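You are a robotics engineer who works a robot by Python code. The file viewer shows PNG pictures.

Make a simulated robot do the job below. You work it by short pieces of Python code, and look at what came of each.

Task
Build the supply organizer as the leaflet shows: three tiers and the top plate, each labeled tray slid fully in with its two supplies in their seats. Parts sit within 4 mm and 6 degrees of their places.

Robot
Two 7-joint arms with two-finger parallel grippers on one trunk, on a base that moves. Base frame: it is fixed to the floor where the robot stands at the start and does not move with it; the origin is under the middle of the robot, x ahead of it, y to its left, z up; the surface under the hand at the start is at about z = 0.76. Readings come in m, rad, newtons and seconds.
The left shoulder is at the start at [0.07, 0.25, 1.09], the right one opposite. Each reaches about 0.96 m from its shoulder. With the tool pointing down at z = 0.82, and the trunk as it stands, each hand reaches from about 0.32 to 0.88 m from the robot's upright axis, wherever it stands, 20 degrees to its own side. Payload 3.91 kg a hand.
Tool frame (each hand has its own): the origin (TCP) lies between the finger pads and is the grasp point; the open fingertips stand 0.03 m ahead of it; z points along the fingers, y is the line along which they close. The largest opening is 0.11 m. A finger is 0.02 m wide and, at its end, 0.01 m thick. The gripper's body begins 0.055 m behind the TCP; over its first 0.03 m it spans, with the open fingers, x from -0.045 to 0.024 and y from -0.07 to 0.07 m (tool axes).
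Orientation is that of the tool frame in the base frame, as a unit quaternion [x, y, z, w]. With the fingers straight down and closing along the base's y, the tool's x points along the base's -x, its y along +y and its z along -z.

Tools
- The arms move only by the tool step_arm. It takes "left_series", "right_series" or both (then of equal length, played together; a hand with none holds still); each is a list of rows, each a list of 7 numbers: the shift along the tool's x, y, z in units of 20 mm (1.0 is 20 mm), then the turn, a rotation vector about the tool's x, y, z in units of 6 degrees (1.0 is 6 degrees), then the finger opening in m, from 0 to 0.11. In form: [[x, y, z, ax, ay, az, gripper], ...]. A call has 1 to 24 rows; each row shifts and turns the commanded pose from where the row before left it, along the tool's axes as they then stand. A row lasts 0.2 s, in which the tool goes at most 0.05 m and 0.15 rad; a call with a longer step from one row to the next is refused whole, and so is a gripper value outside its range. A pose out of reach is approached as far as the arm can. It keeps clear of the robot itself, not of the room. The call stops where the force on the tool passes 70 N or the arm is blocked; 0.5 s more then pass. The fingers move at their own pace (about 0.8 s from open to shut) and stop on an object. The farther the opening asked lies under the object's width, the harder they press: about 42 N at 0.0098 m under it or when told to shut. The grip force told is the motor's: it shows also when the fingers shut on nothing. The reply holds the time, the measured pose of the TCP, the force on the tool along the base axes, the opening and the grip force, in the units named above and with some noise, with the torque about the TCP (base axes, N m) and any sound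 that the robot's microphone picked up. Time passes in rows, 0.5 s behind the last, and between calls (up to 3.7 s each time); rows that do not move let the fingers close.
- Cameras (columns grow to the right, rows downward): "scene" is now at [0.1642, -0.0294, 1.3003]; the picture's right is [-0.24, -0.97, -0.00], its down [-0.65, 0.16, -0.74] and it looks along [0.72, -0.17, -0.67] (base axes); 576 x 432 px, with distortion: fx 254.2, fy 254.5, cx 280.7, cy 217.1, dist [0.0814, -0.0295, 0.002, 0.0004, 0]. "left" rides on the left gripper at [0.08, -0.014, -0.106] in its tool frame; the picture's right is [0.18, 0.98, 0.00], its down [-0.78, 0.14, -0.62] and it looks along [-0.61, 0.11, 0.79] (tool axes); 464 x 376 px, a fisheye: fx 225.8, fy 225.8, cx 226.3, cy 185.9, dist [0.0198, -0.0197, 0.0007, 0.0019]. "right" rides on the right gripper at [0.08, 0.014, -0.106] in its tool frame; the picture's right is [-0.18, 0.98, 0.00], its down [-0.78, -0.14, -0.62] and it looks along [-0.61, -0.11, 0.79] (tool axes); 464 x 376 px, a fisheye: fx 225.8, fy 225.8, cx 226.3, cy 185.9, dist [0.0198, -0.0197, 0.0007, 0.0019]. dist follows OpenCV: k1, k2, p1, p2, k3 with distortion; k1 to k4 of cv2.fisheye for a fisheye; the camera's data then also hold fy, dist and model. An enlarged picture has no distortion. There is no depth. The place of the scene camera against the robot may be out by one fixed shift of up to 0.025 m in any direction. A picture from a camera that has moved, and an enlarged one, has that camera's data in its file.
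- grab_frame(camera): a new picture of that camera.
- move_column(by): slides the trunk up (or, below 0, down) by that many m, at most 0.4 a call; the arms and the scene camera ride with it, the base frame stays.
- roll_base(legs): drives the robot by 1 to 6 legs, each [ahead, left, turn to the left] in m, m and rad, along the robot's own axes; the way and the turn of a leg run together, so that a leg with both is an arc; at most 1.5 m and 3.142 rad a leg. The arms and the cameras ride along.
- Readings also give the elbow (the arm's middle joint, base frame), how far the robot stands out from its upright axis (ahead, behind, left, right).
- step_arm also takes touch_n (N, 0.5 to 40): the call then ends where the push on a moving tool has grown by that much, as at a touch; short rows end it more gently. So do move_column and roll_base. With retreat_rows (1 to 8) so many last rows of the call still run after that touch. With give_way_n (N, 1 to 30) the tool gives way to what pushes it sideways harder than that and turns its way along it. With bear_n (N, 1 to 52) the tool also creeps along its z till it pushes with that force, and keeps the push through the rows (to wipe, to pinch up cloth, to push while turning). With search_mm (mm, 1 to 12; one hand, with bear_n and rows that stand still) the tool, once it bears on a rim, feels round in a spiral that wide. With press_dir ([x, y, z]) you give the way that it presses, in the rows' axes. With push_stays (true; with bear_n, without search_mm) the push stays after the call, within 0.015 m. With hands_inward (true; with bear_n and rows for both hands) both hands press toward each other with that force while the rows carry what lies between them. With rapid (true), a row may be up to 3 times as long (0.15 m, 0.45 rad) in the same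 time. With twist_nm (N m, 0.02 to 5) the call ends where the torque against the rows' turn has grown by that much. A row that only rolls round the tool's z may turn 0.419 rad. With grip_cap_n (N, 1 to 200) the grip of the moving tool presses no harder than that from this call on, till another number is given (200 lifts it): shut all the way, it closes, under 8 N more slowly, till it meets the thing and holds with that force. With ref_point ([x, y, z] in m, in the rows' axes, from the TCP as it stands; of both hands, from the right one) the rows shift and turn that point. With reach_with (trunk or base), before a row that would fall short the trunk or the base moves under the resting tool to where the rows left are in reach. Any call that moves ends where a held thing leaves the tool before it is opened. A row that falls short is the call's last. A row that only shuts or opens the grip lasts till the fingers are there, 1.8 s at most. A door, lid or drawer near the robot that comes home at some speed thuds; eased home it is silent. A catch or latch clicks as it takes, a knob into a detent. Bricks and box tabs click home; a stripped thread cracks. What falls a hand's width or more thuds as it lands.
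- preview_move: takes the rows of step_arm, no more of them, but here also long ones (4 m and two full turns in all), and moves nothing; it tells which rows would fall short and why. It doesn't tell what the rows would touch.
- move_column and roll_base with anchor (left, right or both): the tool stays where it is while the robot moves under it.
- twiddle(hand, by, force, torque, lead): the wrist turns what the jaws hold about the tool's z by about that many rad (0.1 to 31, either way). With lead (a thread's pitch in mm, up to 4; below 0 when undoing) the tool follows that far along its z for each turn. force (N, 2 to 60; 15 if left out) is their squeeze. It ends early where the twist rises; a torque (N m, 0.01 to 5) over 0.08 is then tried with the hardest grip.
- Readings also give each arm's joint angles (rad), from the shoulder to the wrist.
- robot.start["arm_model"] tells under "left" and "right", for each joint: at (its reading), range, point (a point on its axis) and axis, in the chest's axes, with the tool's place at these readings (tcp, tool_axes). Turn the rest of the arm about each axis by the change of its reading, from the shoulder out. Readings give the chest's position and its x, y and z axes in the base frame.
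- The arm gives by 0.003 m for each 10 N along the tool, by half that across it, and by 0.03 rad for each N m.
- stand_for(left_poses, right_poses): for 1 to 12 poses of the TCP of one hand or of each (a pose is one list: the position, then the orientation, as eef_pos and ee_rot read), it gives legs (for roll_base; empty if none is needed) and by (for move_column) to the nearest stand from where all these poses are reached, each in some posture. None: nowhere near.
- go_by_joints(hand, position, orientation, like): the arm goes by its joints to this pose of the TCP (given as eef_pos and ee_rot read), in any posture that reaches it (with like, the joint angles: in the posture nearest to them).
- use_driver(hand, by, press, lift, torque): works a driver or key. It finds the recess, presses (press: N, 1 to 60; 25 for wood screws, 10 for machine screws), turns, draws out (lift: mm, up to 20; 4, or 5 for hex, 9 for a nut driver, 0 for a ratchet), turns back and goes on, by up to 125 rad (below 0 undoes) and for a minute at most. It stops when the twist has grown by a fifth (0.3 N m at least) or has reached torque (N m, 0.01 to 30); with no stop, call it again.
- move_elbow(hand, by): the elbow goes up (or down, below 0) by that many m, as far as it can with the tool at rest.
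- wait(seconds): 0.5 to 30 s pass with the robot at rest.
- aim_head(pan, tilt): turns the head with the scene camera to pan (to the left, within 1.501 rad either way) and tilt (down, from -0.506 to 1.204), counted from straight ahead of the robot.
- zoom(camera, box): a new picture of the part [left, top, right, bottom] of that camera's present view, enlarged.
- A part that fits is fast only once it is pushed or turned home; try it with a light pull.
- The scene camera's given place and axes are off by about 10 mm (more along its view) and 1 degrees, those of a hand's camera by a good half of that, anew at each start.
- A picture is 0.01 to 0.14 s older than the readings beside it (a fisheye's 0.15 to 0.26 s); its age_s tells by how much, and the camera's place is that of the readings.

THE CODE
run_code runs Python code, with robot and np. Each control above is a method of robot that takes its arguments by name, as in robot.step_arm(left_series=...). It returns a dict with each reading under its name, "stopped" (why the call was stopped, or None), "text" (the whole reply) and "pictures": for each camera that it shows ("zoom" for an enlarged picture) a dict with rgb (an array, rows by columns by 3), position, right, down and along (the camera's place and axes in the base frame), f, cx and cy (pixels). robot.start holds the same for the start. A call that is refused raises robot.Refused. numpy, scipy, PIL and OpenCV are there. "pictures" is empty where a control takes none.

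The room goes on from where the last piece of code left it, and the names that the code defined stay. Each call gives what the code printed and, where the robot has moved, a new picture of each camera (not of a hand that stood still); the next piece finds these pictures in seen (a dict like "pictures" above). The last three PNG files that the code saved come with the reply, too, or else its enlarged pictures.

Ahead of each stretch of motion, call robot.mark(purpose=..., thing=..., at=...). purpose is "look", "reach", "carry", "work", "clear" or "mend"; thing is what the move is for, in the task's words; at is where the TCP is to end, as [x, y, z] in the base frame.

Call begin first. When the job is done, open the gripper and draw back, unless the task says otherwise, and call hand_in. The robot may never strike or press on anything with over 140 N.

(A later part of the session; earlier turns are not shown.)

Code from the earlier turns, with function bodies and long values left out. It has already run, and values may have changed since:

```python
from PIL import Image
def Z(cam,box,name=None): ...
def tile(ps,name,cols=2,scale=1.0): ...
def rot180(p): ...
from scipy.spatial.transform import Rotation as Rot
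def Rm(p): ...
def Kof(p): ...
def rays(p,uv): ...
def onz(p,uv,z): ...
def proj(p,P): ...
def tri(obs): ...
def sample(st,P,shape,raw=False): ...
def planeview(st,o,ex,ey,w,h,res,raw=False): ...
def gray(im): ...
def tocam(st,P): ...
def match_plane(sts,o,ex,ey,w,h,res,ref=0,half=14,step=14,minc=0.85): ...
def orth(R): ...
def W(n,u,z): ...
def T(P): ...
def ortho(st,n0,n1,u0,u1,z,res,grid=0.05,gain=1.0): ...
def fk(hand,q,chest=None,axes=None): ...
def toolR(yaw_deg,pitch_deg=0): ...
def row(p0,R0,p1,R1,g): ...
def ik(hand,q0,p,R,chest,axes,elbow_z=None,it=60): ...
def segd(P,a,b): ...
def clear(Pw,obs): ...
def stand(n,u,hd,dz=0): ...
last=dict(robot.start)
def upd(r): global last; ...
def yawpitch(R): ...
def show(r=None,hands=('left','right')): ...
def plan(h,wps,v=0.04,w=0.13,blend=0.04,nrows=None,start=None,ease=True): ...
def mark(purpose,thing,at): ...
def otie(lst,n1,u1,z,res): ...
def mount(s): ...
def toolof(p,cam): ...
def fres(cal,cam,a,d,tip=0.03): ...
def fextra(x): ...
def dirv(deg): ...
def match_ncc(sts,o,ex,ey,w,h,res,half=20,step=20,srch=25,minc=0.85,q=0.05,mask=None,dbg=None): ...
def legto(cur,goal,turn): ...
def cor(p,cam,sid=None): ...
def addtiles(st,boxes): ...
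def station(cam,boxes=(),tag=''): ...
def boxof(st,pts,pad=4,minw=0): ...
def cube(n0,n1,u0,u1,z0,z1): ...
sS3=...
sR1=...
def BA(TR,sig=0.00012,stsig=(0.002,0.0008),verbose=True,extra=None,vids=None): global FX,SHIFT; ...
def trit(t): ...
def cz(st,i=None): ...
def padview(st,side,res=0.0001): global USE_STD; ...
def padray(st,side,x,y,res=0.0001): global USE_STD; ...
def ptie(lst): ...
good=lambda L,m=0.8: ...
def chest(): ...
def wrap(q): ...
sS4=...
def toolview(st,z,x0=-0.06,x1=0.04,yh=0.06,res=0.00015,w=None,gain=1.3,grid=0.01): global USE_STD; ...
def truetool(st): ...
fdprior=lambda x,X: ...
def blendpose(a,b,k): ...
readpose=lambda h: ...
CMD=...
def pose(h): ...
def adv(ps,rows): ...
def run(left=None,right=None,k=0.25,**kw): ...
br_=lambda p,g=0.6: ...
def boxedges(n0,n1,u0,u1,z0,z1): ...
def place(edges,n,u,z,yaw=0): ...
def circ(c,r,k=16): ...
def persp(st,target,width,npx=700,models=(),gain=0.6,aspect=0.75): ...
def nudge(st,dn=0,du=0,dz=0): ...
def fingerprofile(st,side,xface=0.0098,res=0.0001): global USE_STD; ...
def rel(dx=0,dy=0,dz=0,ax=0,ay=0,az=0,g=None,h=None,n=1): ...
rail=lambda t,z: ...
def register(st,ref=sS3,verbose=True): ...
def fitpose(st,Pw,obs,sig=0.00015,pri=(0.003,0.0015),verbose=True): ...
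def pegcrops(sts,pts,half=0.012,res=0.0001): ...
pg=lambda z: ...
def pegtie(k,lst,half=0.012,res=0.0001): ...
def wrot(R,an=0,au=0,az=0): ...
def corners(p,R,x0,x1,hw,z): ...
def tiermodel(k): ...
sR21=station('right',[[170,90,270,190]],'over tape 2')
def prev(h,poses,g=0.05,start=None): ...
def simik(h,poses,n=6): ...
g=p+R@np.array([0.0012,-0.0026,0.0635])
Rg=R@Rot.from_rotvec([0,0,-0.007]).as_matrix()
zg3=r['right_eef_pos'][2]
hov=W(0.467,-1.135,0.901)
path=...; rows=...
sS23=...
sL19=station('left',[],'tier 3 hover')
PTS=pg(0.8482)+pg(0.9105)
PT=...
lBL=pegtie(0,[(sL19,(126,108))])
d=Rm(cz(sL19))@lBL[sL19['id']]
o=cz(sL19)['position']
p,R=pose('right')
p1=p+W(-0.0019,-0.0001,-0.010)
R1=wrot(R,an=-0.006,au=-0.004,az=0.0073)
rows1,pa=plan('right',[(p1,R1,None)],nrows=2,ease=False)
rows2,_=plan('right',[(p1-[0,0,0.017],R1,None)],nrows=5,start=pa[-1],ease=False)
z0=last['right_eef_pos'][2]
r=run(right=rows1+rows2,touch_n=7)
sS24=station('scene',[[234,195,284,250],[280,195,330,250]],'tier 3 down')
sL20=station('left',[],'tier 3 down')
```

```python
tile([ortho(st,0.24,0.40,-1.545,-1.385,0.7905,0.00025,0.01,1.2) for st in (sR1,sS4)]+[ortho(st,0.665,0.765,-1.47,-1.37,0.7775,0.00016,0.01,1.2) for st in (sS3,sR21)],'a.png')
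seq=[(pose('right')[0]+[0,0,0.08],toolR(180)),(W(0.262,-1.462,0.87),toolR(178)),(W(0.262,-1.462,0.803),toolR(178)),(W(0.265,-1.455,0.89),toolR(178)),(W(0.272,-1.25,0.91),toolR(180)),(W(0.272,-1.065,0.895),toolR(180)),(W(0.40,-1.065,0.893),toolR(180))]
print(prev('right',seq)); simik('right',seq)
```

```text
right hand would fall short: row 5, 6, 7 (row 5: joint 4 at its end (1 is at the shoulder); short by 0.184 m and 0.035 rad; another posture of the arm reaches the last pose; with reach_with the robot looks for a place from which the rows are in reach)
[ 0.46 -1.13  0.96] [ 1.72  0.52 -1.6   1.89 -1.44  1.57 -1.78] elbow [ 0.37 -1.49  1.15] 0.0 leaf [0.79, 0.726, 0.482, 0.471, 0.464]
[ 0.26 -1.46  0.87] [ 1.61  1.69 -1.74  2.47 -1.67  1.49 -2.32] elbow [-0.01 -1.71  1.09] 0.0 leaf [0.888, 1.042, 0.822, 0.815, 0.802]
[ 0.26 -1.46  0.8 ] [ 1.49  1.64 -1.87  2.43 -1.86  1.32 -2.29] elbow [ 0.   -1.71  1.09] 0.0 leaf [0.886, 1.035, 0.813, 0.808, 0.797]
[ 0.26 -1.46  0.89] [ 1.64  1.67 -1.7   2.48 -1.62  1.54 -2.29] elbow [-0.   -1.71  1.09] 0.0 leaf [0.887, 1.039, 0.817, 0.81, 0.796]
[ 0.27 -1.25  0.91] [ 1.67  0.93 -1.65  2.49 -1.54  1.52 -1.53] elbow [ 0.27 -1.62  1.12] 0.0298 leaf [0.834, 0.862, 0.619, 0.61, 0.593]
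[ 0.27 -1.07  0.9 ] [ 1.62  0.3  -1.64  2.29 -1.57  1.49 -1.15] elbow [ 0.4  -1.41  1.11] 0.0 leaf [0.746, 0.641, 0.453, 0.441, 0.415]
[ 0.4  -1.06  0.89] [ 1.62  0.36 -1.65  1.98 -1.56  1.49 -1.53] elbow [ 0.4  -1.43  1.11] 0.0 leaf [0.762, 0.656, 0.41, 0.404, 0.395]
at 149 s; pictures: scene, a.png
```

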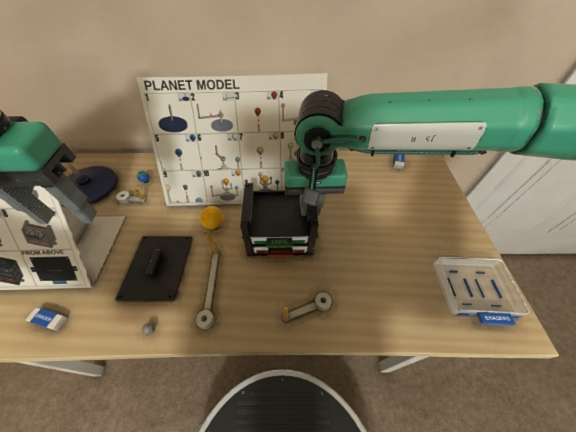

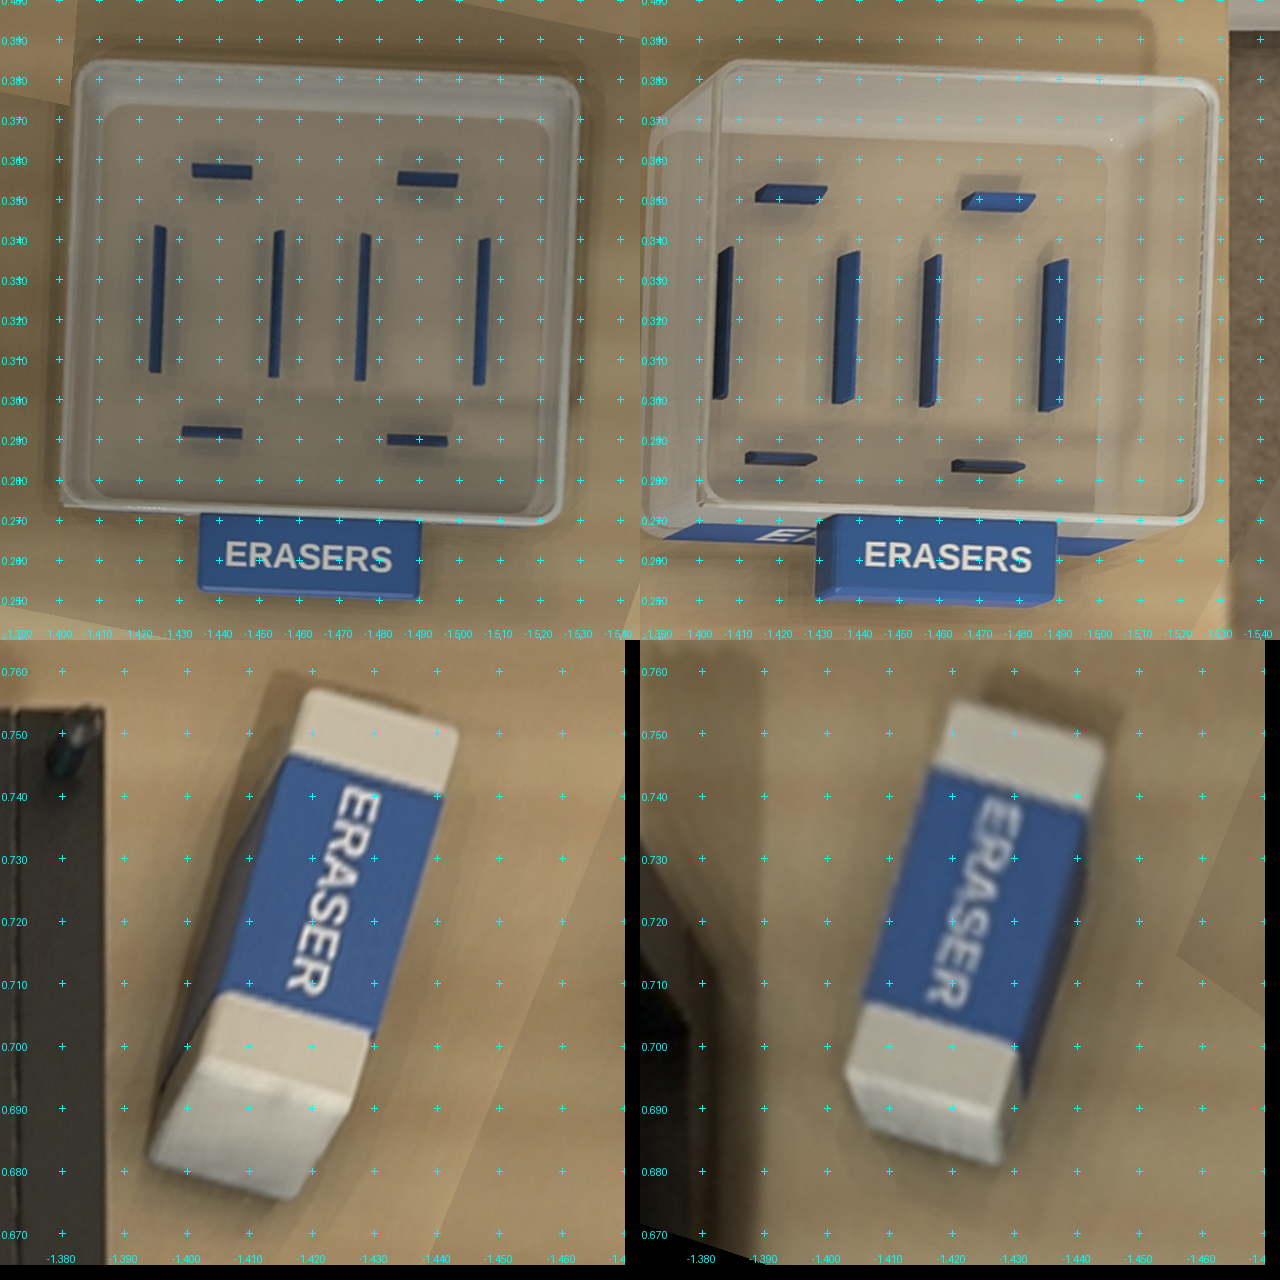

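```python
ER2=(0.7225,-1.4235,-15.8)
Re=toolR(177.9)
seq=[(pose('right')[0]+[0,0,0.08],toolR(180)),(W(0.30,-1.43,0.90),Re),(W(0.2582,-1.4622,0.845),Re),(W(0.2582,-1.4622,0.803),Re),(W(0.265,-1.4622,0.85),Re),(W(0.33,-1.33,0.955),toolR(179)),(W(0.31,-1.2,0.955),toolR(180)),(W(0.272,-1.065,0.95),toolR(180)),(W(0.272,-1.065,0.895),toolR(180)),(W(0.40,-1.065,0.893),toolR(180))]
t=prev('right',seq); print(t)
assert 'every row' in t
p,R=pose('right'); hov=W(0.2582,-1.4622,0.845)
rows,path=plan('right',[(p+[0,0,0.075],R,0.034),(W(0.31,-1.42,0.92),Re,0.075),(hov,Re,0.075)],v=0.045,w=0.14,blend=0.035)
for r_,(pp,_) in zip(rows,path): r_[6]=0.034 if pp[2]<0.935 and T(pp)[1]>-1.16 else 0.075
print(len(rows))
mark('clear','third tier',p+[0,0,0.075])
r=run(right=[[0]*6+[0.034]]+rows)
sR27=station('right',[[150,110,290,235],[175,120,270,190]],'over eraser tray'); sR27['w']=0.075
print('cam',T(toolof(sR27['base'],'right')[0]),yawpitch(toolof(sR27['base'],'right')[1]))
Image.fromarray(toolview(sR27,0.0545,-0.095,0.025,0.07,0.0002,0.075)).save('a.png')
sS25=station('scene',[[232,165,332,262],[234,195,284,250],[280,195,330,250],[160,120,250,210],[230,65,310,135],[140,70,240,140]],'tier 3 in')
sL21=station('left',[],'tier 3 in'); addtiles(sL21,[boxof(sL21,cube(0.39,0.53,-1.145,-0.98,0.78,0.89),2),boxof(sL21,cube(0.40,0.53,-1.0,-0.98,0.84,0.89),2),boxof(sL21,cube(0.40,0.43,-1.145,-1.12,0.84,0.89),2),[35,170,150,260],[20,230,85,300]])
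register(sS25); register(sL21)
PTS=pg(0.8898)
tile(pegcrops([sS25,sL21],PTS),'b.png',cols=3)
```

```text
every row is in reach
13
t 153.3 stopped None base [0.4227, -0.9765, 0.449] chest z 1.0894
  right T [ 0.2584 -1.4613  0.8454] yaw 178.15 z [-0.001  0.004 -1.   ] F [0.3 1.2 0.9] M [-0.02 -0.04  0.02] w 0.0753 gf 0.0 elb [-0.012 -1.712  1.089] q [ 1.5   1.69 -1.71  2.48 -1.73  1.44 -2.31]
  > right joints allow a turn about the tool's z of: [5.236, -0.698]
  read-cmd mm [0.2 0.9 0.4] mrad [4.4 1.  4.4]
cam [ 0.2582 -1.4632  0.8473] (np.float64(178.01059243752786), array([-0.0022,  0.002 , -1.    ]))
station 76 sift 386 ncc 204
st 76 n 204 corr [-1.2 -0.5 -1.  -0.  -0.1  0.2] med mrad 0.07120594068316494
station 77 sift 223 ncc 70
st 77 n 70 corr [-3.7 -0.8 -1.   0.3  4.6 -0.8] med mrad 0.06526011756790165
at 153 s; pictures: scene, right, a.png, b.png
```

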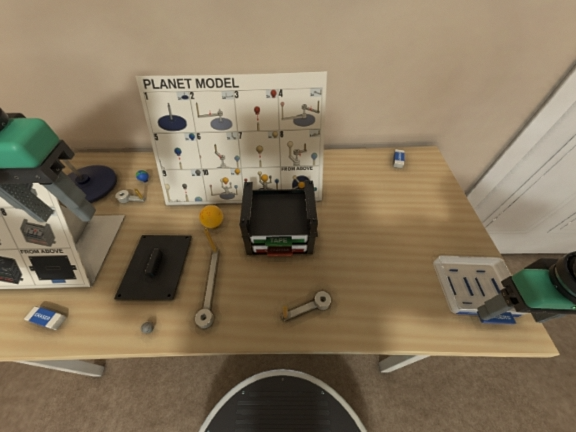

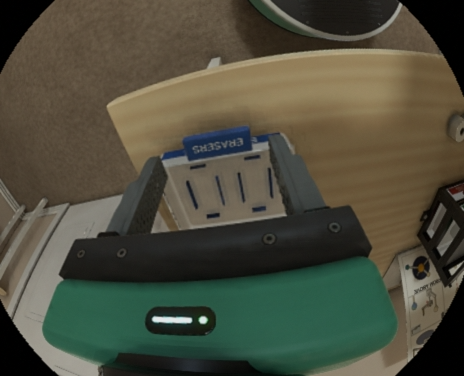

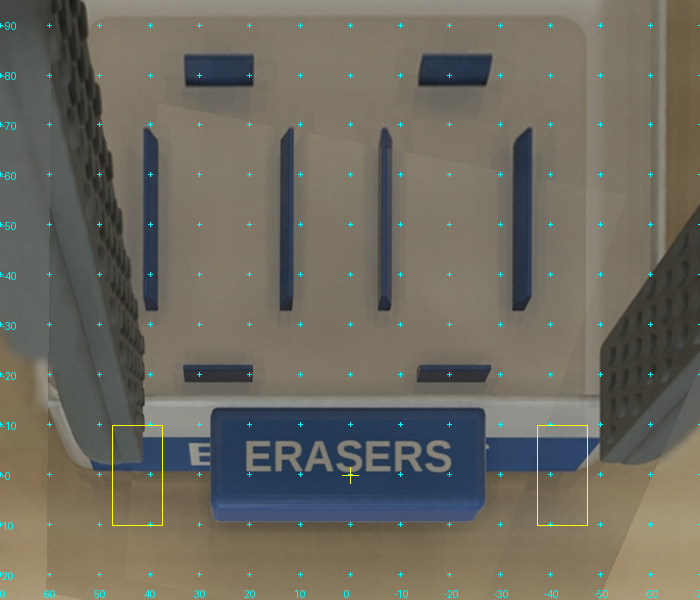

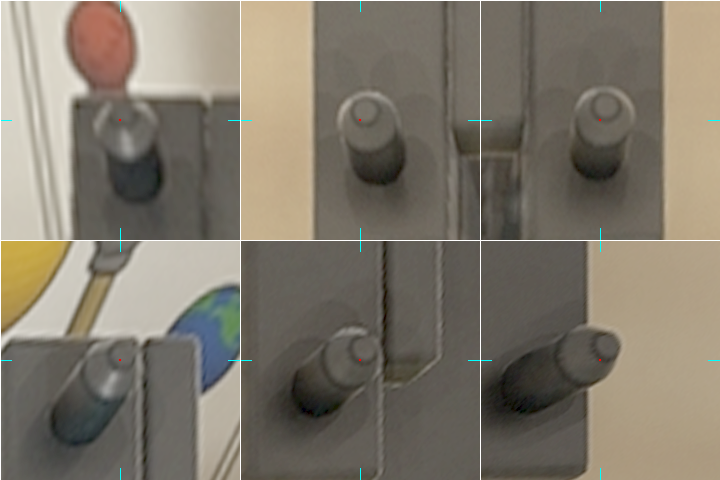

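```python
for k,(a,b) in {0:((124,115),(122,113)),1:((125,110),(123,109)),2:((126,106),(125,106))}.items(): print(trit(pegtie(k,[(sS25,a),(sL21,b)])))
p,R=pose('right')
g=p+R@np.array([0.0,0.0004,0.040])
rows,_=plan('right',[(g,R,0.068)],v=0.02)
mark('reach','erasers tray',g)
r=run(right=rows+[[0]*6+[0.03]])
assert 0.053<r['right_width']<0.057
sR28=station('right',[[140,125,300,240],[170,135,275,205]],'eraser tray grasped'); sR28['w']=0.055
print('cam',T(toolof(sR28['base'],'right')[0]),yawpitch(toolof(sR28['base'],'right')[1]))
tile([toolview(sR28,0.015,-0.065,0.02,0.07,0.00016,0.055),toolview(sR28,0.039,-0.095,-0.01,0.07,0.00016,None)],'a.png')
```

```text
(array([ 0.5182, -0.9922,  0.8896]), [0.07, 0.07])
(array([ 0.4158, -0.9924,  0.8896]), [0.03, 0.03])
(array([ 0.4161, -1.1351,  0.8897]), [0.0, 0.0])
t 155.0 stopped None base [0.4227, -0.9765, 0.449] chest z 1.0894
  right T [ 0.2574 -1.4619  0.8059] yaw 177.81 z [-0.009  0.004 -1.   ] F [-0.4 -0.5  0.3] M [0.01 0.   0.03] w 0.0549 gf 42.1 elb [-0.001 -1.711  1.086] q [ 1.42  1.66 -1.78  2.46 -1.84  1.34 -2.28]
  > right joints allow a turn about the tool's z of: [5.236, -0.698]
  read-cmd mm [-0.9 -0.4  0.8] mrad [ 3.3  9.  -2.6]
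cam [ 0.2576 -1.4629  0.8059] (np.float64(177.74854739578197), array([-0.0066,  0.0048, -1.    ]))
at 155 s; pictures: scene, right, a.png
```

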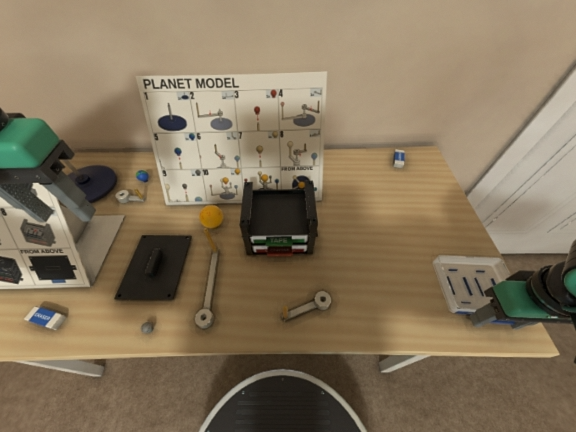

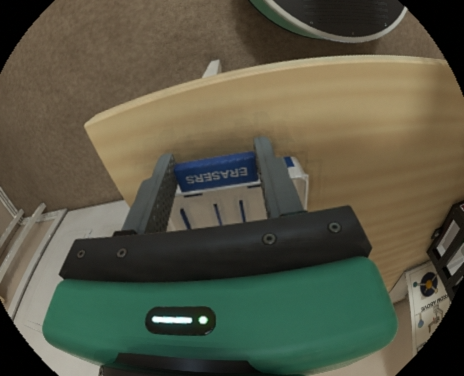

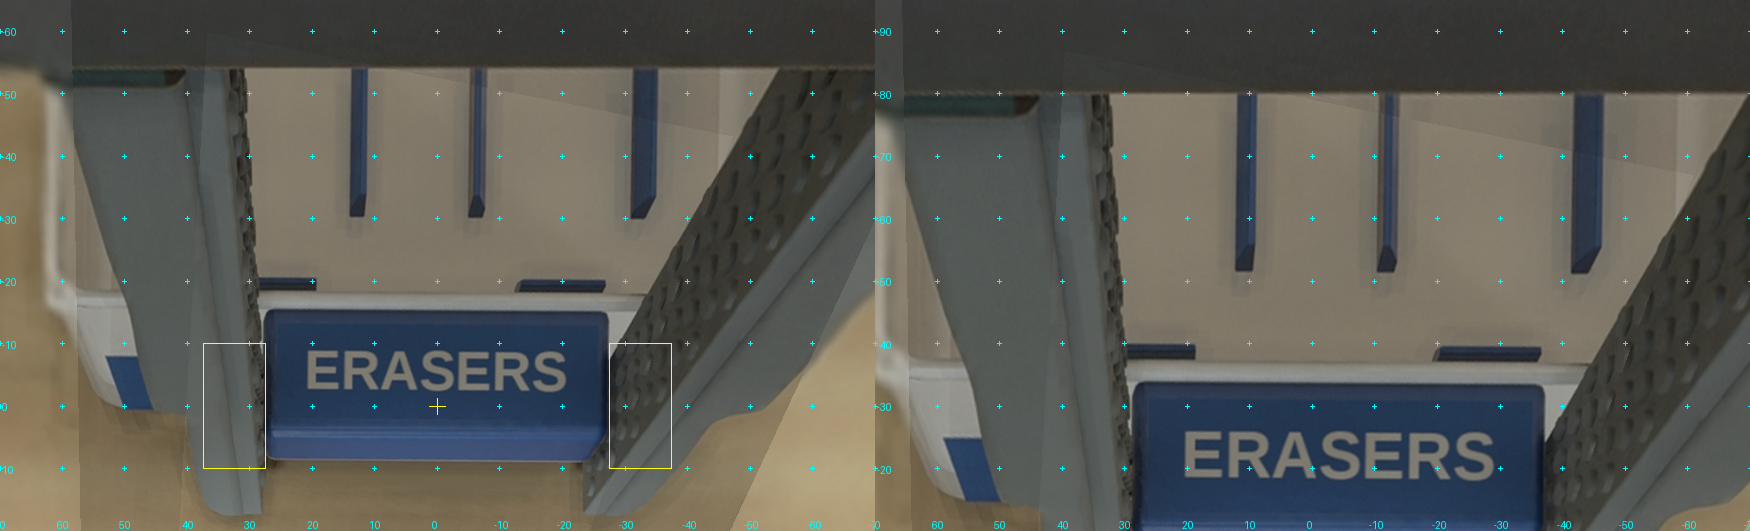

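```python
p,R=pose('right')
Rins=wrot(toolR(180.6),an=0.003,au=0.006)
pre=W(0.2717,-1.067,0.8945)
rows,path=plan('right',[(p+W(0.008,0,0.05),R,None),(W(0.335,-1.34,0.955),None,None),(W(0.315,-1.19,0.96),Rins,None),(pre+[0,0,0.06],Rins,None),(pre,None,None)],v=0.04,blend=0.03)
print(len(rows))
for pp,RR in path:
    c=corners(pp,RR,-0.015,-0.1273,0.063,0.045); print(T(pp).round(3),'max n',c[:,0].max().round(3),'max u',c[:,1].max().round(3),'bottom',c[:,2].min().round(3))
mark('carry','erasers tray',pre)
r=run(right=rows)
sL22=station('left',[],'eraser tray pre'); addtiles(sL22,[boxof(sL22,cube(0.26,0.43,-1.145,-0.98,0.84,0.89),2),boxof(sL22,cube(0.37,0.43,-1.02,-0.98,0.84,0.89),2),boxof(sL22,cube(0.37,0.43,-1.145,-1.09,0.84,0.89),2),boxof(sL22,cube(0.30,0.38,-1.11,-1.02,0.845,0.86),2),[35,170,150,260],[20,230,85,300]])
register(sL22)
sR29=station('right',[[140,125,300,240],[290,60,380,140],[40,100,160,200]],'eraser tray pre'); sR29['w']=0.055
print('cam',T(toolof(sR29['base'],'right')[0]),yawpitch(toolof(sR29['base'],'right')[1]))
Image.fromarray(ortho(sL22,0.27,0.44,-1.15,-0.975,0.878,0.0002,0.01,1.5)).save('a.png')
```

```text
16
[ 0.261 -1.462  0.826] max n 0.391 max u -1.399 bottom 0.781
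[ 0.27  -1.453  0.858] max n 0.4 max u -1.391 bottom 0.813
[ 0.285 -1.428  0.883] max n 0.415 max u -1.365 bottom 0.837
[ 0.301 -1.401  0.905] max n 0.43 max u -1.338 bottom 0.86
[ 0.316 -1.373  0.928] max n 0.445 max u -1.311 bottom 0.882
[ 0.33  -1.345  0.948] max n 0.459 max u -1.283 bottom 0.902
[ 0.331 -1.31   0.956] max n 0.46 max u -1.248 bottom 0.91
[ 0.326 -1.272  0.957] max n 0.454 max u -1.209 bottom 0.912
[ 0.321 -1.234  0.959] max n 0.448 max u -1.171 bottom 0.913
[ 0.315 -1.196  0.959] max n 0.442 max u -1.132 bottom 0.914
[ 0.304 -1.159  0.959] max n 0.432 max u -1.095 bottom 0.913
[ 0.291 -1.123  0.957] max n 0.419 max u -1.059 bottom 0.911
[ 0.279 -1.087  0.955] max n 0.407 max u -1.023 bottom 0.909
[ 0.272 -1.068  0.936] max n 0.4 max u -1.004 bottom 0.89
[ 0.272 -1.067  0.908] max n 0.399 max u -1.003 bottom 0.862
[ 0.272 -1.067  0.894] max n 0.399 max u -1.003 bottom 0.849
t 159.3 stopped None base [0.4227, -0.9765, 0.449] chest z 1.0927
  right T [ 0.2728 -1.0668  0.8939] yaw -179.85 z [-0.007  0.004 -1.   ] F [ 0.8 -0.3 -1.5] M [-0.01  0.03  0.  ] w 0.0547 gf 42.1 elb [ 0.404 -1.412  1.138] q [ 1.69  0.29 -1.69  2.3  -1.54  1.42 -1.15]
  > right joints allow a turn about the tool's z of: [4.189, -1.745]
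  read-cmd mm [ 1.1  0.2 -0.6] mrad [ 0.7  1.4 -7.9]
station 79 sift 251 ncc 67
st 79 n 67 corr [-2.7 -1.3  0.7 -0.5  3.6  0.2] med mrad 0.05603777772953813
cam [ 0.2732 -1.0677  0.8951] (np.float64(-179.8083419329427), array([-0.0079,  0.0028, -1.    ]))
at 159 s; pictures: scene, right, a.png
```

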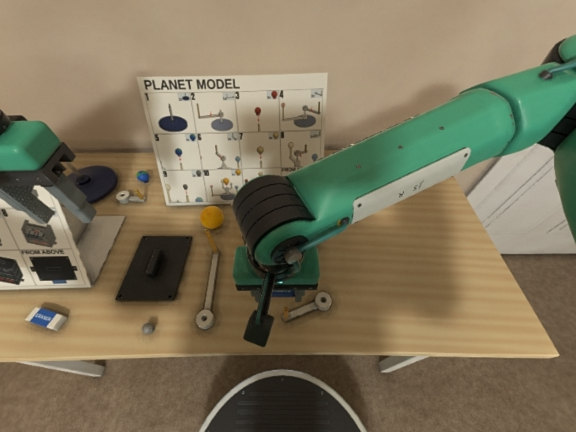

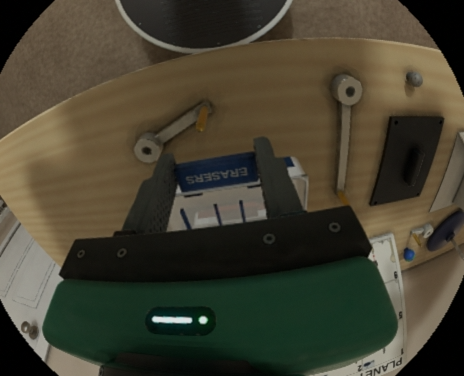

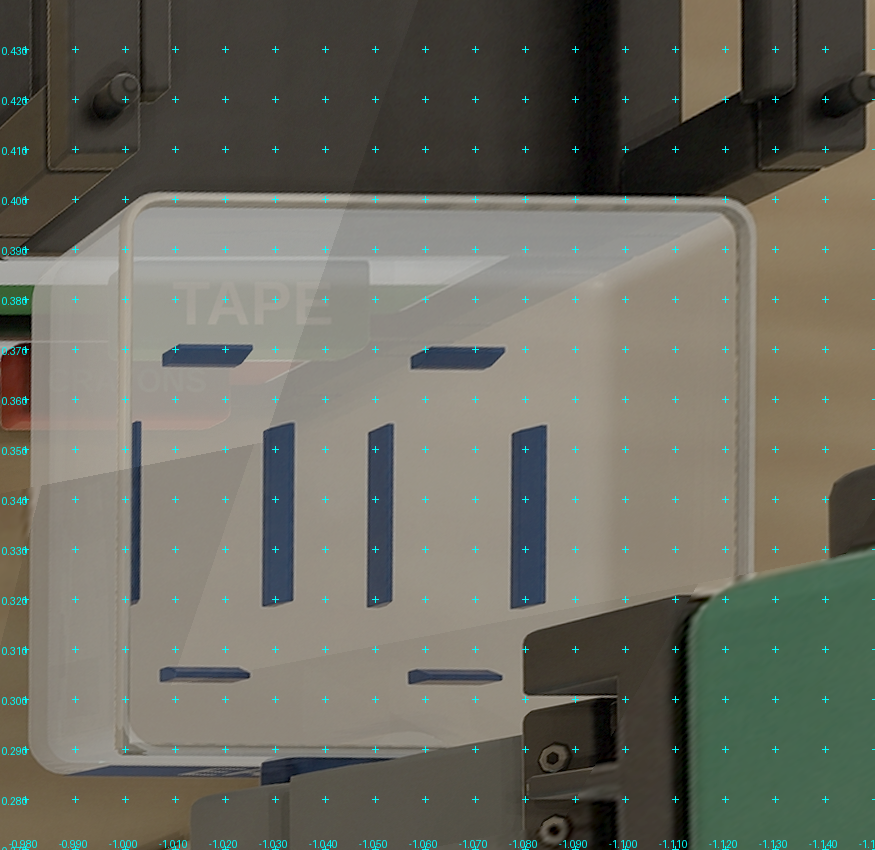

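```python
p,R=pose('right')
R1=wrot(R,az=0.0085)
p1=p+W(0.003,-0.0026,-0.0006); p2=p1+W(0.124,0.0002,0)
rows1,pa=plan('right',[(p1,R1,None)],nrows=1,ease=False)
rows2,_=plan('right',[(p2,R1,None)],v=0.0075,start=pa[-1],ease=False)
mark('work','erasers tray',p2)
n0=T(readpose('right')[0])[0]
r=run(right=rows1+rows2,touch_n=4)
print('travel',T(readpose('right')[0])[0]-n0)
sR30=station('right',[[110,130,200,230],[255,125,345,220],[160,130,280,240]],'eraser tray in'); sR30['w']=0.055
Image.fromarray(toolview(sR30,0.010,-0.06,0.02,0.095,0.00016,0.055,gain=1.8)).save('a.png')
```

```text
t 161.0 stopped stopped in row 4 (right hand): the force on the tool changed by as much as was asked; the commanded pose now lies on the row's line, as far along as the tool got base [0.4227, -0.9765, 0.449] chest z 1.0927
  right T [ 0.291  -1.068   0.8949] yaw -179.13 z [-0.009  0.004 -1.   ] F [-0.6  0.6 -1. ] M [0.03 0.03 0.06] w 0.0547 gf 42.7 elb [ 0.402 -1.419  1.135] q [ 1.69  0.32 -1.69  2.26 -1.54  1.43 -1.22]
  > right joints allow a turn about the tool's z of: [4.189, -1.745]
  > stopped in row 4 (right hand): the force on the tool changed by as much as was asked; the commanded pose now lies on the row's line, as far along as the tool got
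  read-cmd mm [-108.     1.3    1.2] mrad [ 1.   3.  -1.8]
travel 0.018120330994791767
at 161 s; pictures: scene, right, a.png
```

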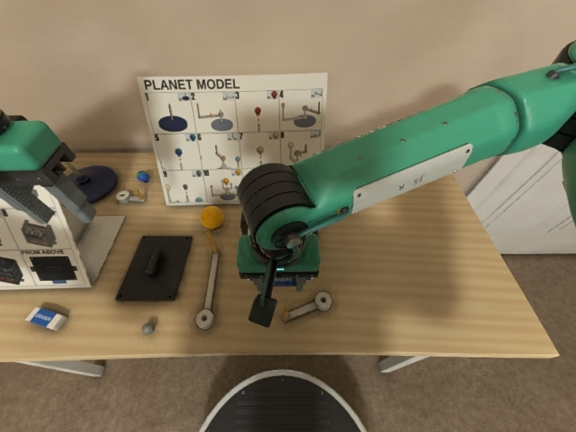

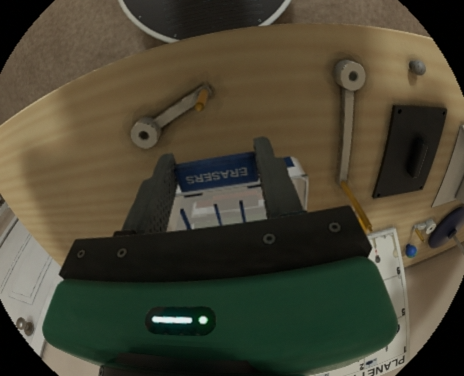

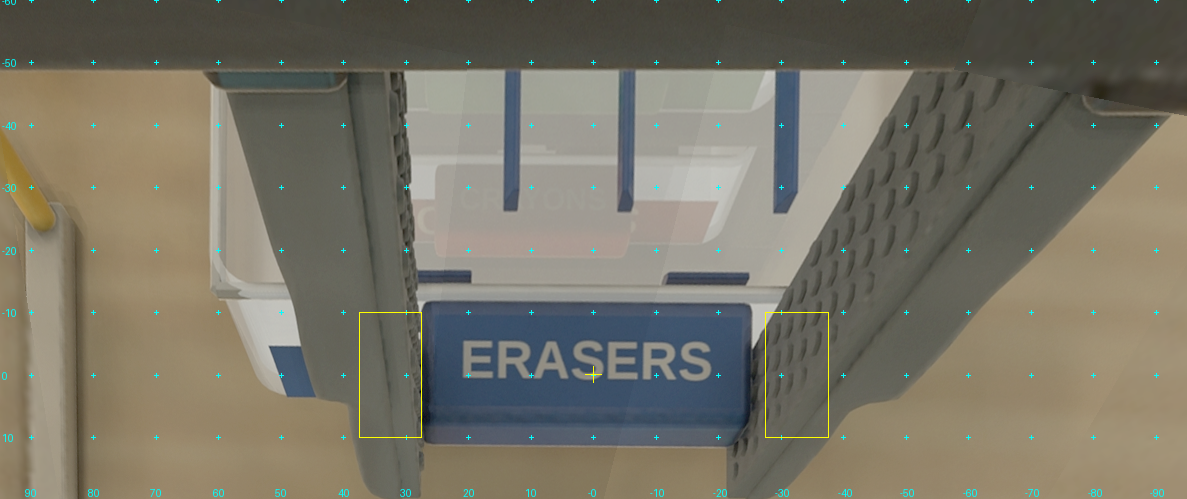

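```python
sL23=station('left',[],'eraser tray stuck'); addtiles(sL23,[boxof(sL23,cube(0.28,0.44,-1.145,-0.98,0.84,0.89),2),boxof(sL23,cube(0.39,0.44,-1.02,-0.98,0.85,0.89),2),boxof(sL23,cube(0.39,0.44,-1.145,-1.10,0.85,0.89),2),[35,170,150,260],[20,230,85,300]])
register(sL23)
tile([persp(sL23,W(0.415,-1.003,0.875),0.05,800),persp(sL23,W(0.415,-1.125,0.875),0.05,800),ortho(sL23,0.37,0.45,-1.15,-0.975,0.879,0.00022,0.01,1.5)],'a.png')
```

```text
station 82 sift 240 ncc 66
st 82 n 66 corr [-2.9 -1.1  0.8 -0.1  3.9  0.2] med mrad 0.057636177464777616
at 161 s; pictures: a.png
```

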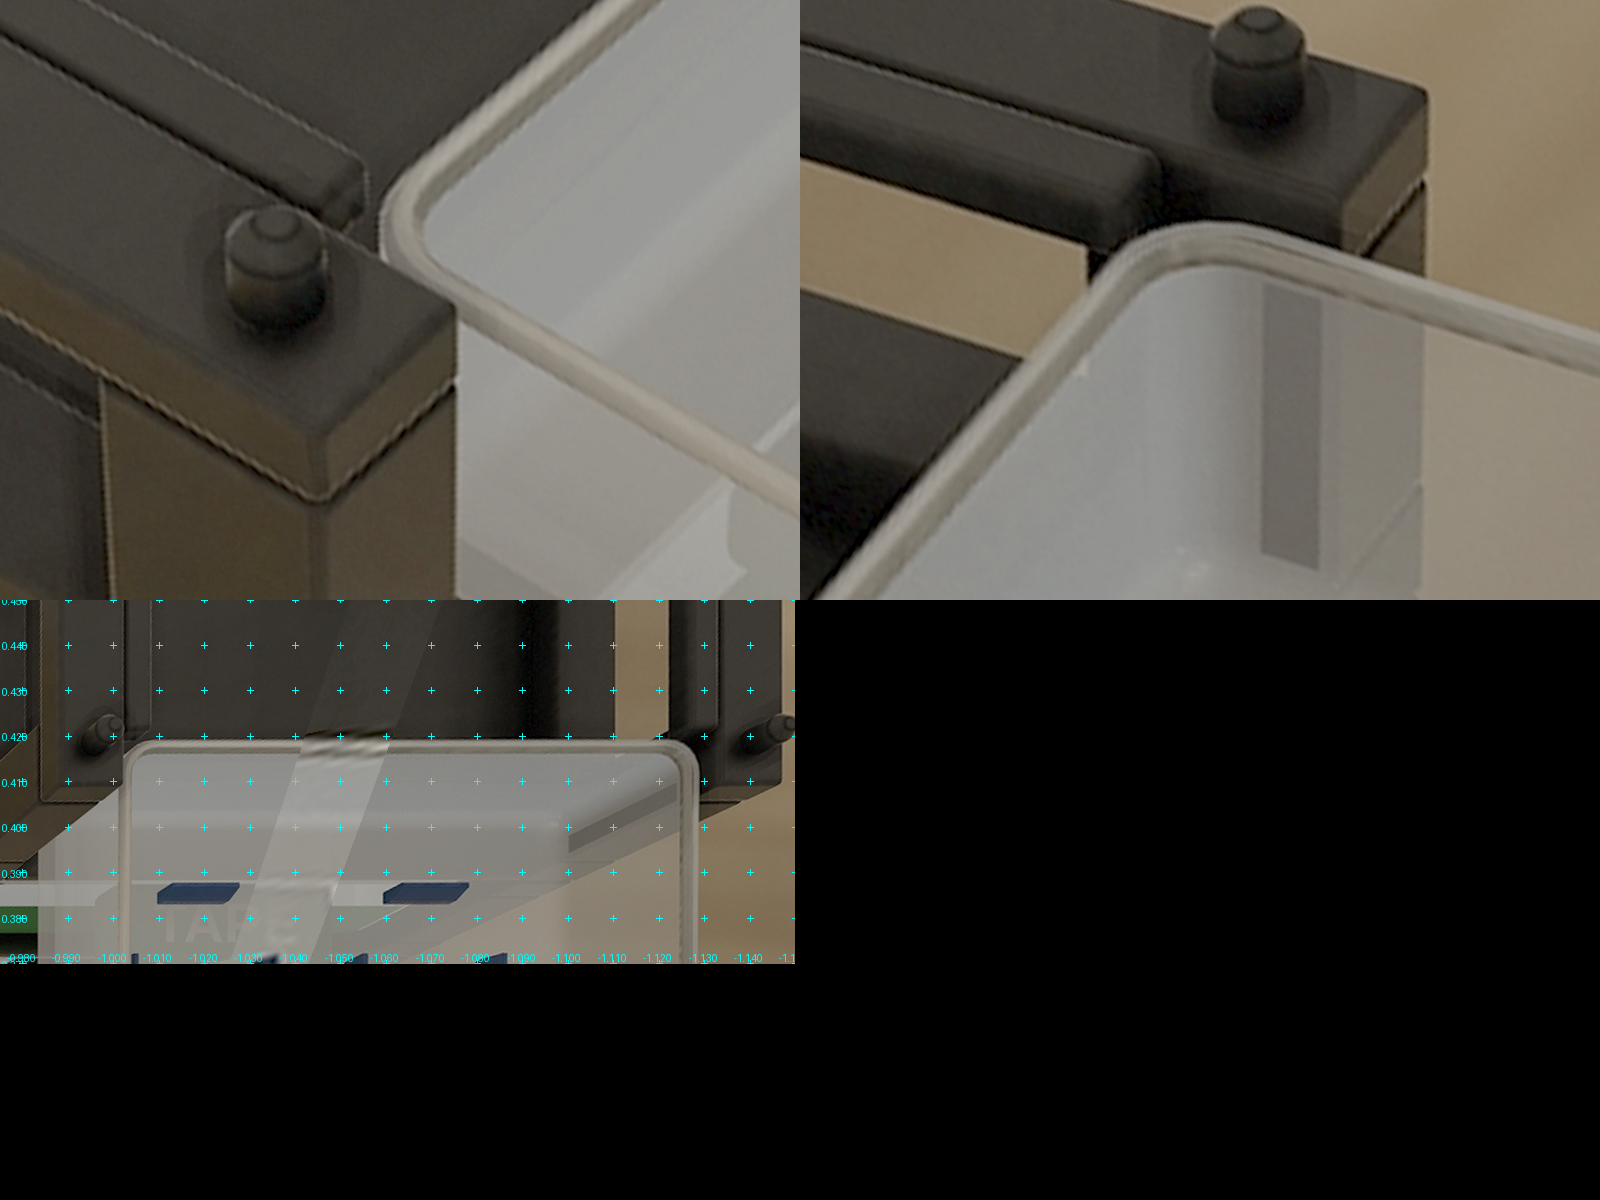

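```python
p,R=pose('right')
p1=p+W(-0.0005,0.0004,-0.0022); p2=p1+W(0.110,0.0002,0)
rows1,pa=plan('right',[(p1,R,None)],nrows=2,ease=False)
rows2,_=plan('right',[(p2,R,None)],v=0.0075,start=pa[-1],ease=False)
mark('mend','erasers tray',p2)
n0=T(readpose('right')[0])[0]
r=run(right=rows1+rows2,touch_n=4)
print('travel',T(readpose('right')[0])[0]-n0)
sR30=station('right',[[110,130,200,230],[255,125,345,220],[160,130,280,240]],'eraser tray in'); sR30['w']=0.055
Image.fromarray(toolview(sR30,0.010,-0.06,0.02,0.095,0.00016,0.055,gain=1.8)).save('a.png')
```

```text
t 166.5 stopped stopped in row 17 (right hand): the force on the tool changed by as much as was asked; the commanded pose now lies on the row's line, as far along as the tool got base [0.4227, -0.9765, 0.449] chest z 1.0926
  right T [ 0.3943 -1.0672  0.8908] yaw -179.38 z [-0.007  0.004 -1.   ] F [-0.7  1.8 -0.7] M [ 0.11  0.13 -0.03] w 0.0547 gf 41.9 elb [ 0.397 -1.435  1.126] q [ 1.66  0.36 -1.69  2.01 -1.52  1.45 -1.52]
  > right joints allow a turn about the tool's z of: [4.538, -1.396]
  > stopped in row 17 (right hand): the force on the tool changed by as much as was asked; the commanded pose now lies on the row's line, as far along as the tool got
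  read-cmd mm [-6.2  0.1 -1.9] mrad [-0.5 -1.9 -4.4]
travel 0.1033483943421657
at 166 s; pictures: scene, right, a.png
```

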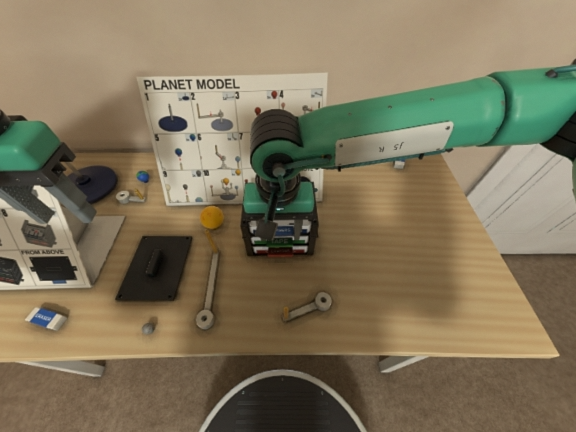

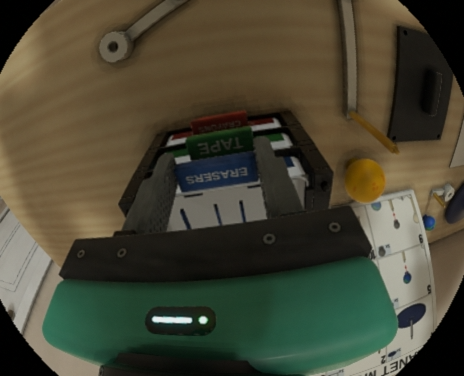

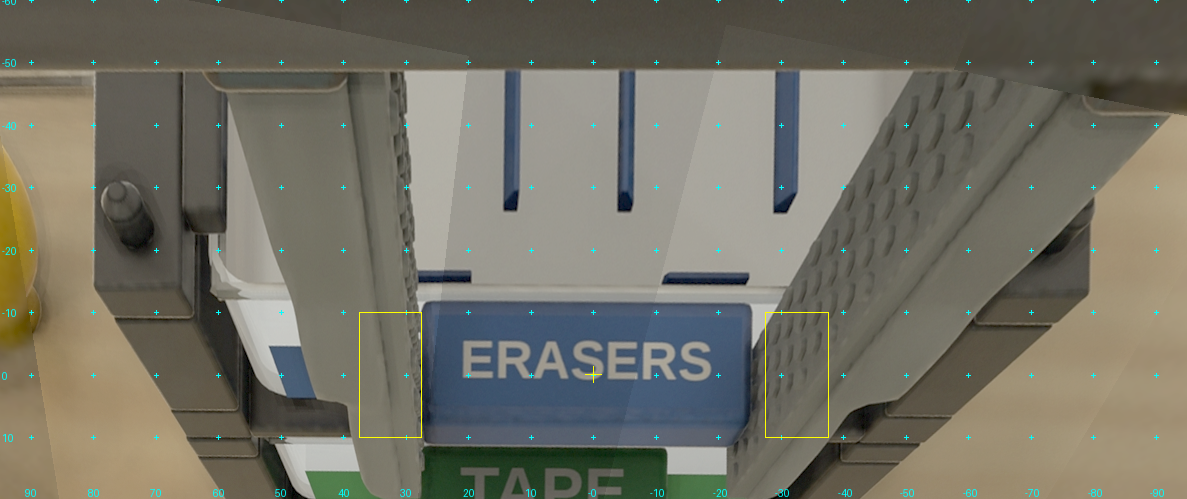

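```python
p,R=pose('right')
Re2=toolR(180+ER2[2],12); gE2=W(ER2[0],ER2[1],0.773)-Re2[:,2]*0.0265; hov=gE2-Re2[:,2]*0.055
rows,path=plan('right',[(p+W(-0.012,0,0.06),R,0.07),(W(0.52,-1.30,0.945),toolR(171,6),0.05),(hov,Re2,0.046)],v=0.045,w=0.14,blend=0.035)
for r_,(pp,_) in zip(rows,path): r_[6]=0.07 if T(pp)[1]>-1.12 else 0.046
print(len(rows)); print(np.array([T(pp) for pp,RR in path]).round(3).T)
mark('clear','erasers tray',p+W(-0.012,0,0.06))
r=run(right=[[0]*6+[0.07]]+rows)
sR31=station('right',[[175,90,265,200]],'over eraser 2'); sR31['w']=0.046
pc,Rc=toolof(sR31['base'],'right'); print('cam',T(pc),yawpitch(Rc),T(hov))
sS26=station('scene',[[232,165,332,262],[245,180,315,235],[160,120,250,210],[230,65,310,135],[140,70,240,140],[380,135,425,180]],'eraser tray released'); register(sS26)
tile([ortho(sR31,0.68,0.765,-1.46,-1.39,0.7765,0.00013,0.01,1.2),ortho(sS26,0.68,0.765,-1.46,-1.39,0.7765,0.00013,0.01,1.2)],'a.png')
Image.fromarray(ortho(sS26,0.385,0.535,-1.15,-0.975,0.8545,0.0002,0.01,1.3)).save('b.png')
```

```text
15
[[ 0.39   0.389  0.405  0.427  0.448  0.469  0.491  0.513  0.54   0.573  0.605  0.638  0.67   0.695  0.706]
 [-1.067 -1.075 -1.106 -1.142 -1.178 -1.214 -1.25  -1.285 -1.313 -1.334 -1.354 -1.375 -1.396 -1.412 -1.419]
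 [ 0.913  0.944  0.95   0.949  0.948  0.947  0.946  0.944  0.935  0.919  0.903  0.887  0.87   0.858  0.853]]
t 171.1 stopped None base [0.4227, -0.9765, 0.449] chest z 1.0904
  right T [ 0.7075 -1.4196  0.8534] yaw 164.65 z [ 0.199 -0.054 -0.979] F [-0.2 -0.4 -0.3] M [ 0.    0.   -0.02] w 0.0457 gf 0.1 elb [ 0.33  -1.56   1.089] q [ 1.57  0.71 -1.71  1.2  -1.67  1.29 -2.36]
  > right joints allow a turn about the tool's z of: [5.411, -0.524]
  read-cmd mm [ 1.3 -0.7  0.7] mrad [1.  1.9 7.9]
cam [ 0.7081 -1.4188  0.8538] (np.float64(164.40881884818725), array([ 0.1983, -0.0537, -0.9787])) [ 0.7062 -1.4189  0.8527]
station 85 sift 395 ncc 196
st 85 n 196 corr [-1.3 -0.3 -0.8  0.1 -0.1  0.2] med mrad 0.07061641208740328
at 171 s; pictures: scene, right, a.png, b.png
```

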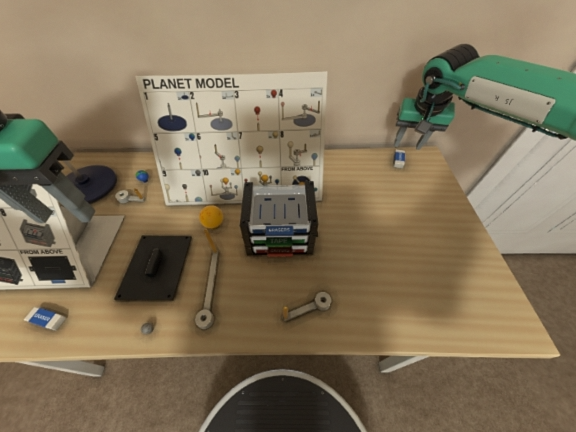

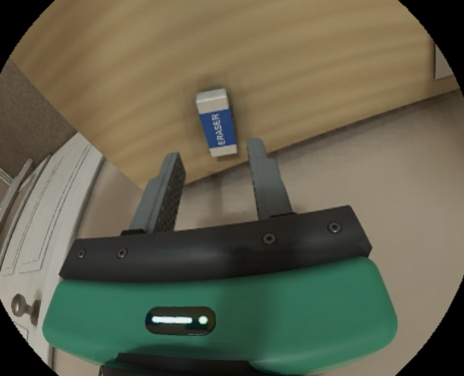

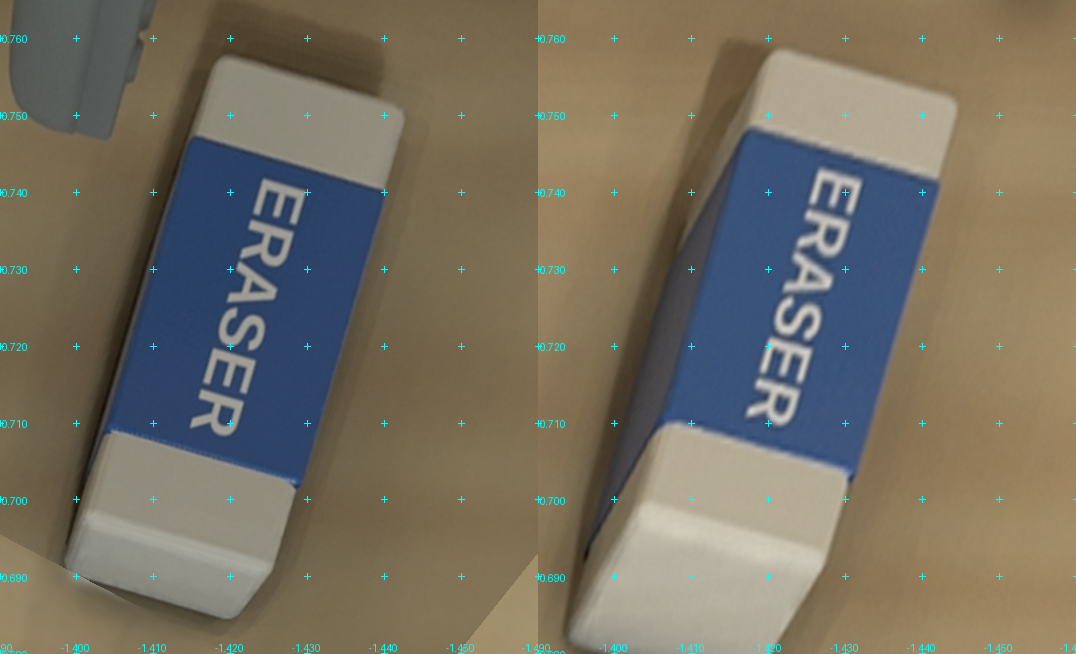

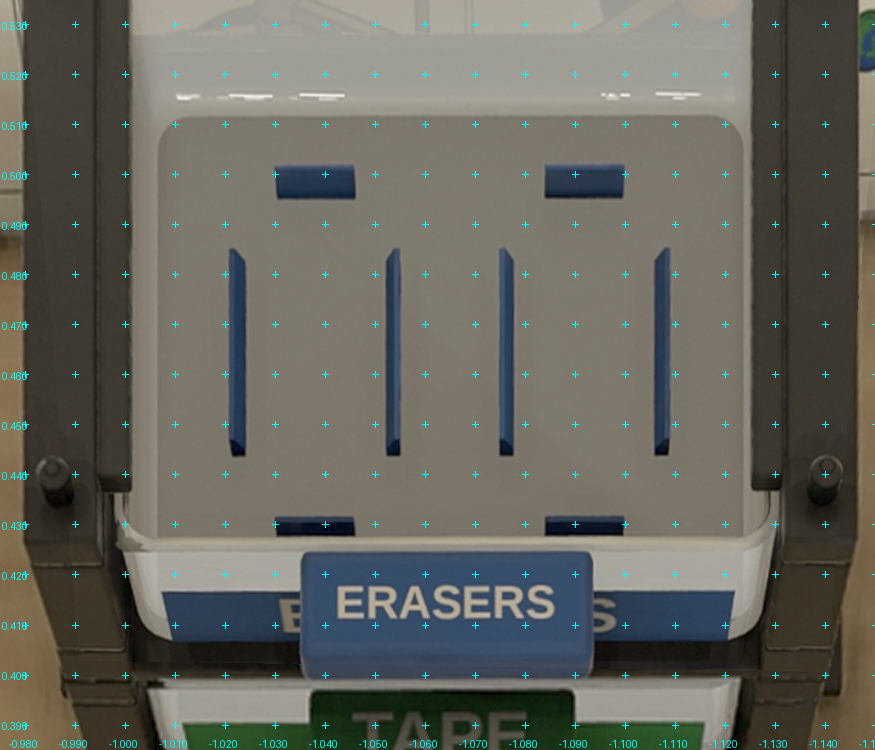

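```python
CMD['right']=blendpose(CMD['right'],(pc,Rc),0.4); p,R=pose('right')
Re2=toolR(180-16.3,12)
g=p+(W(0.7222,-1.4205,0.7745)-Re2[:,2]*0.0265-pc)
rows,_=plan('right',[(g,Re2,0.042)],v=0.025)
mark('reach','eraser',g)
r=run(right=rows+[[0]*6+[0.021]])
assert 0.023<r['right_width']<0.029
sR32=station('right',[[165,95,265,220]],'eraser 2 grasped'); sR32['w']=0.026
pcg,Rcg=toolof(sR32['base'],'right'); print('cam',T(pcg),yawpitch(Rcg))
Image.fromarray(ortho(sR32,0.68,0.765,-1.46,-1.39,0.7795,0.00013,0.01,1.2)).save('a.png')
```

```text
t 172.7 stopped None base [0.4227, -0.9765, 0.449] chest z 1.0903
  right T [ 0.7175 -1.4194  0.8012] yaw 163.95 z [ 0.198 -0.057 -0.979] F [ 0.2  0.6 -0.4] M [0.03 0.02 0.  ] w 0.026 gf 19.9 elb [ 0.34  -1.547  1.058] q [ 1.49  0.67 -1.72  1.11 -1.69  1.21 -2.38]
  > right joints allow a turn about the tool's z of: [5.411, -0.524]
  read-cmd mm [ 1.6 -0.3  1.3] mrad [0.4 2.3 4.3]
cam [ 0.7187 -1.4209  0.8006] (np.float64(164.04401737398123), array([ 0.199 , -0.0561, -0.9784]))
at 173 s; pictures: scene, right, a.png
```

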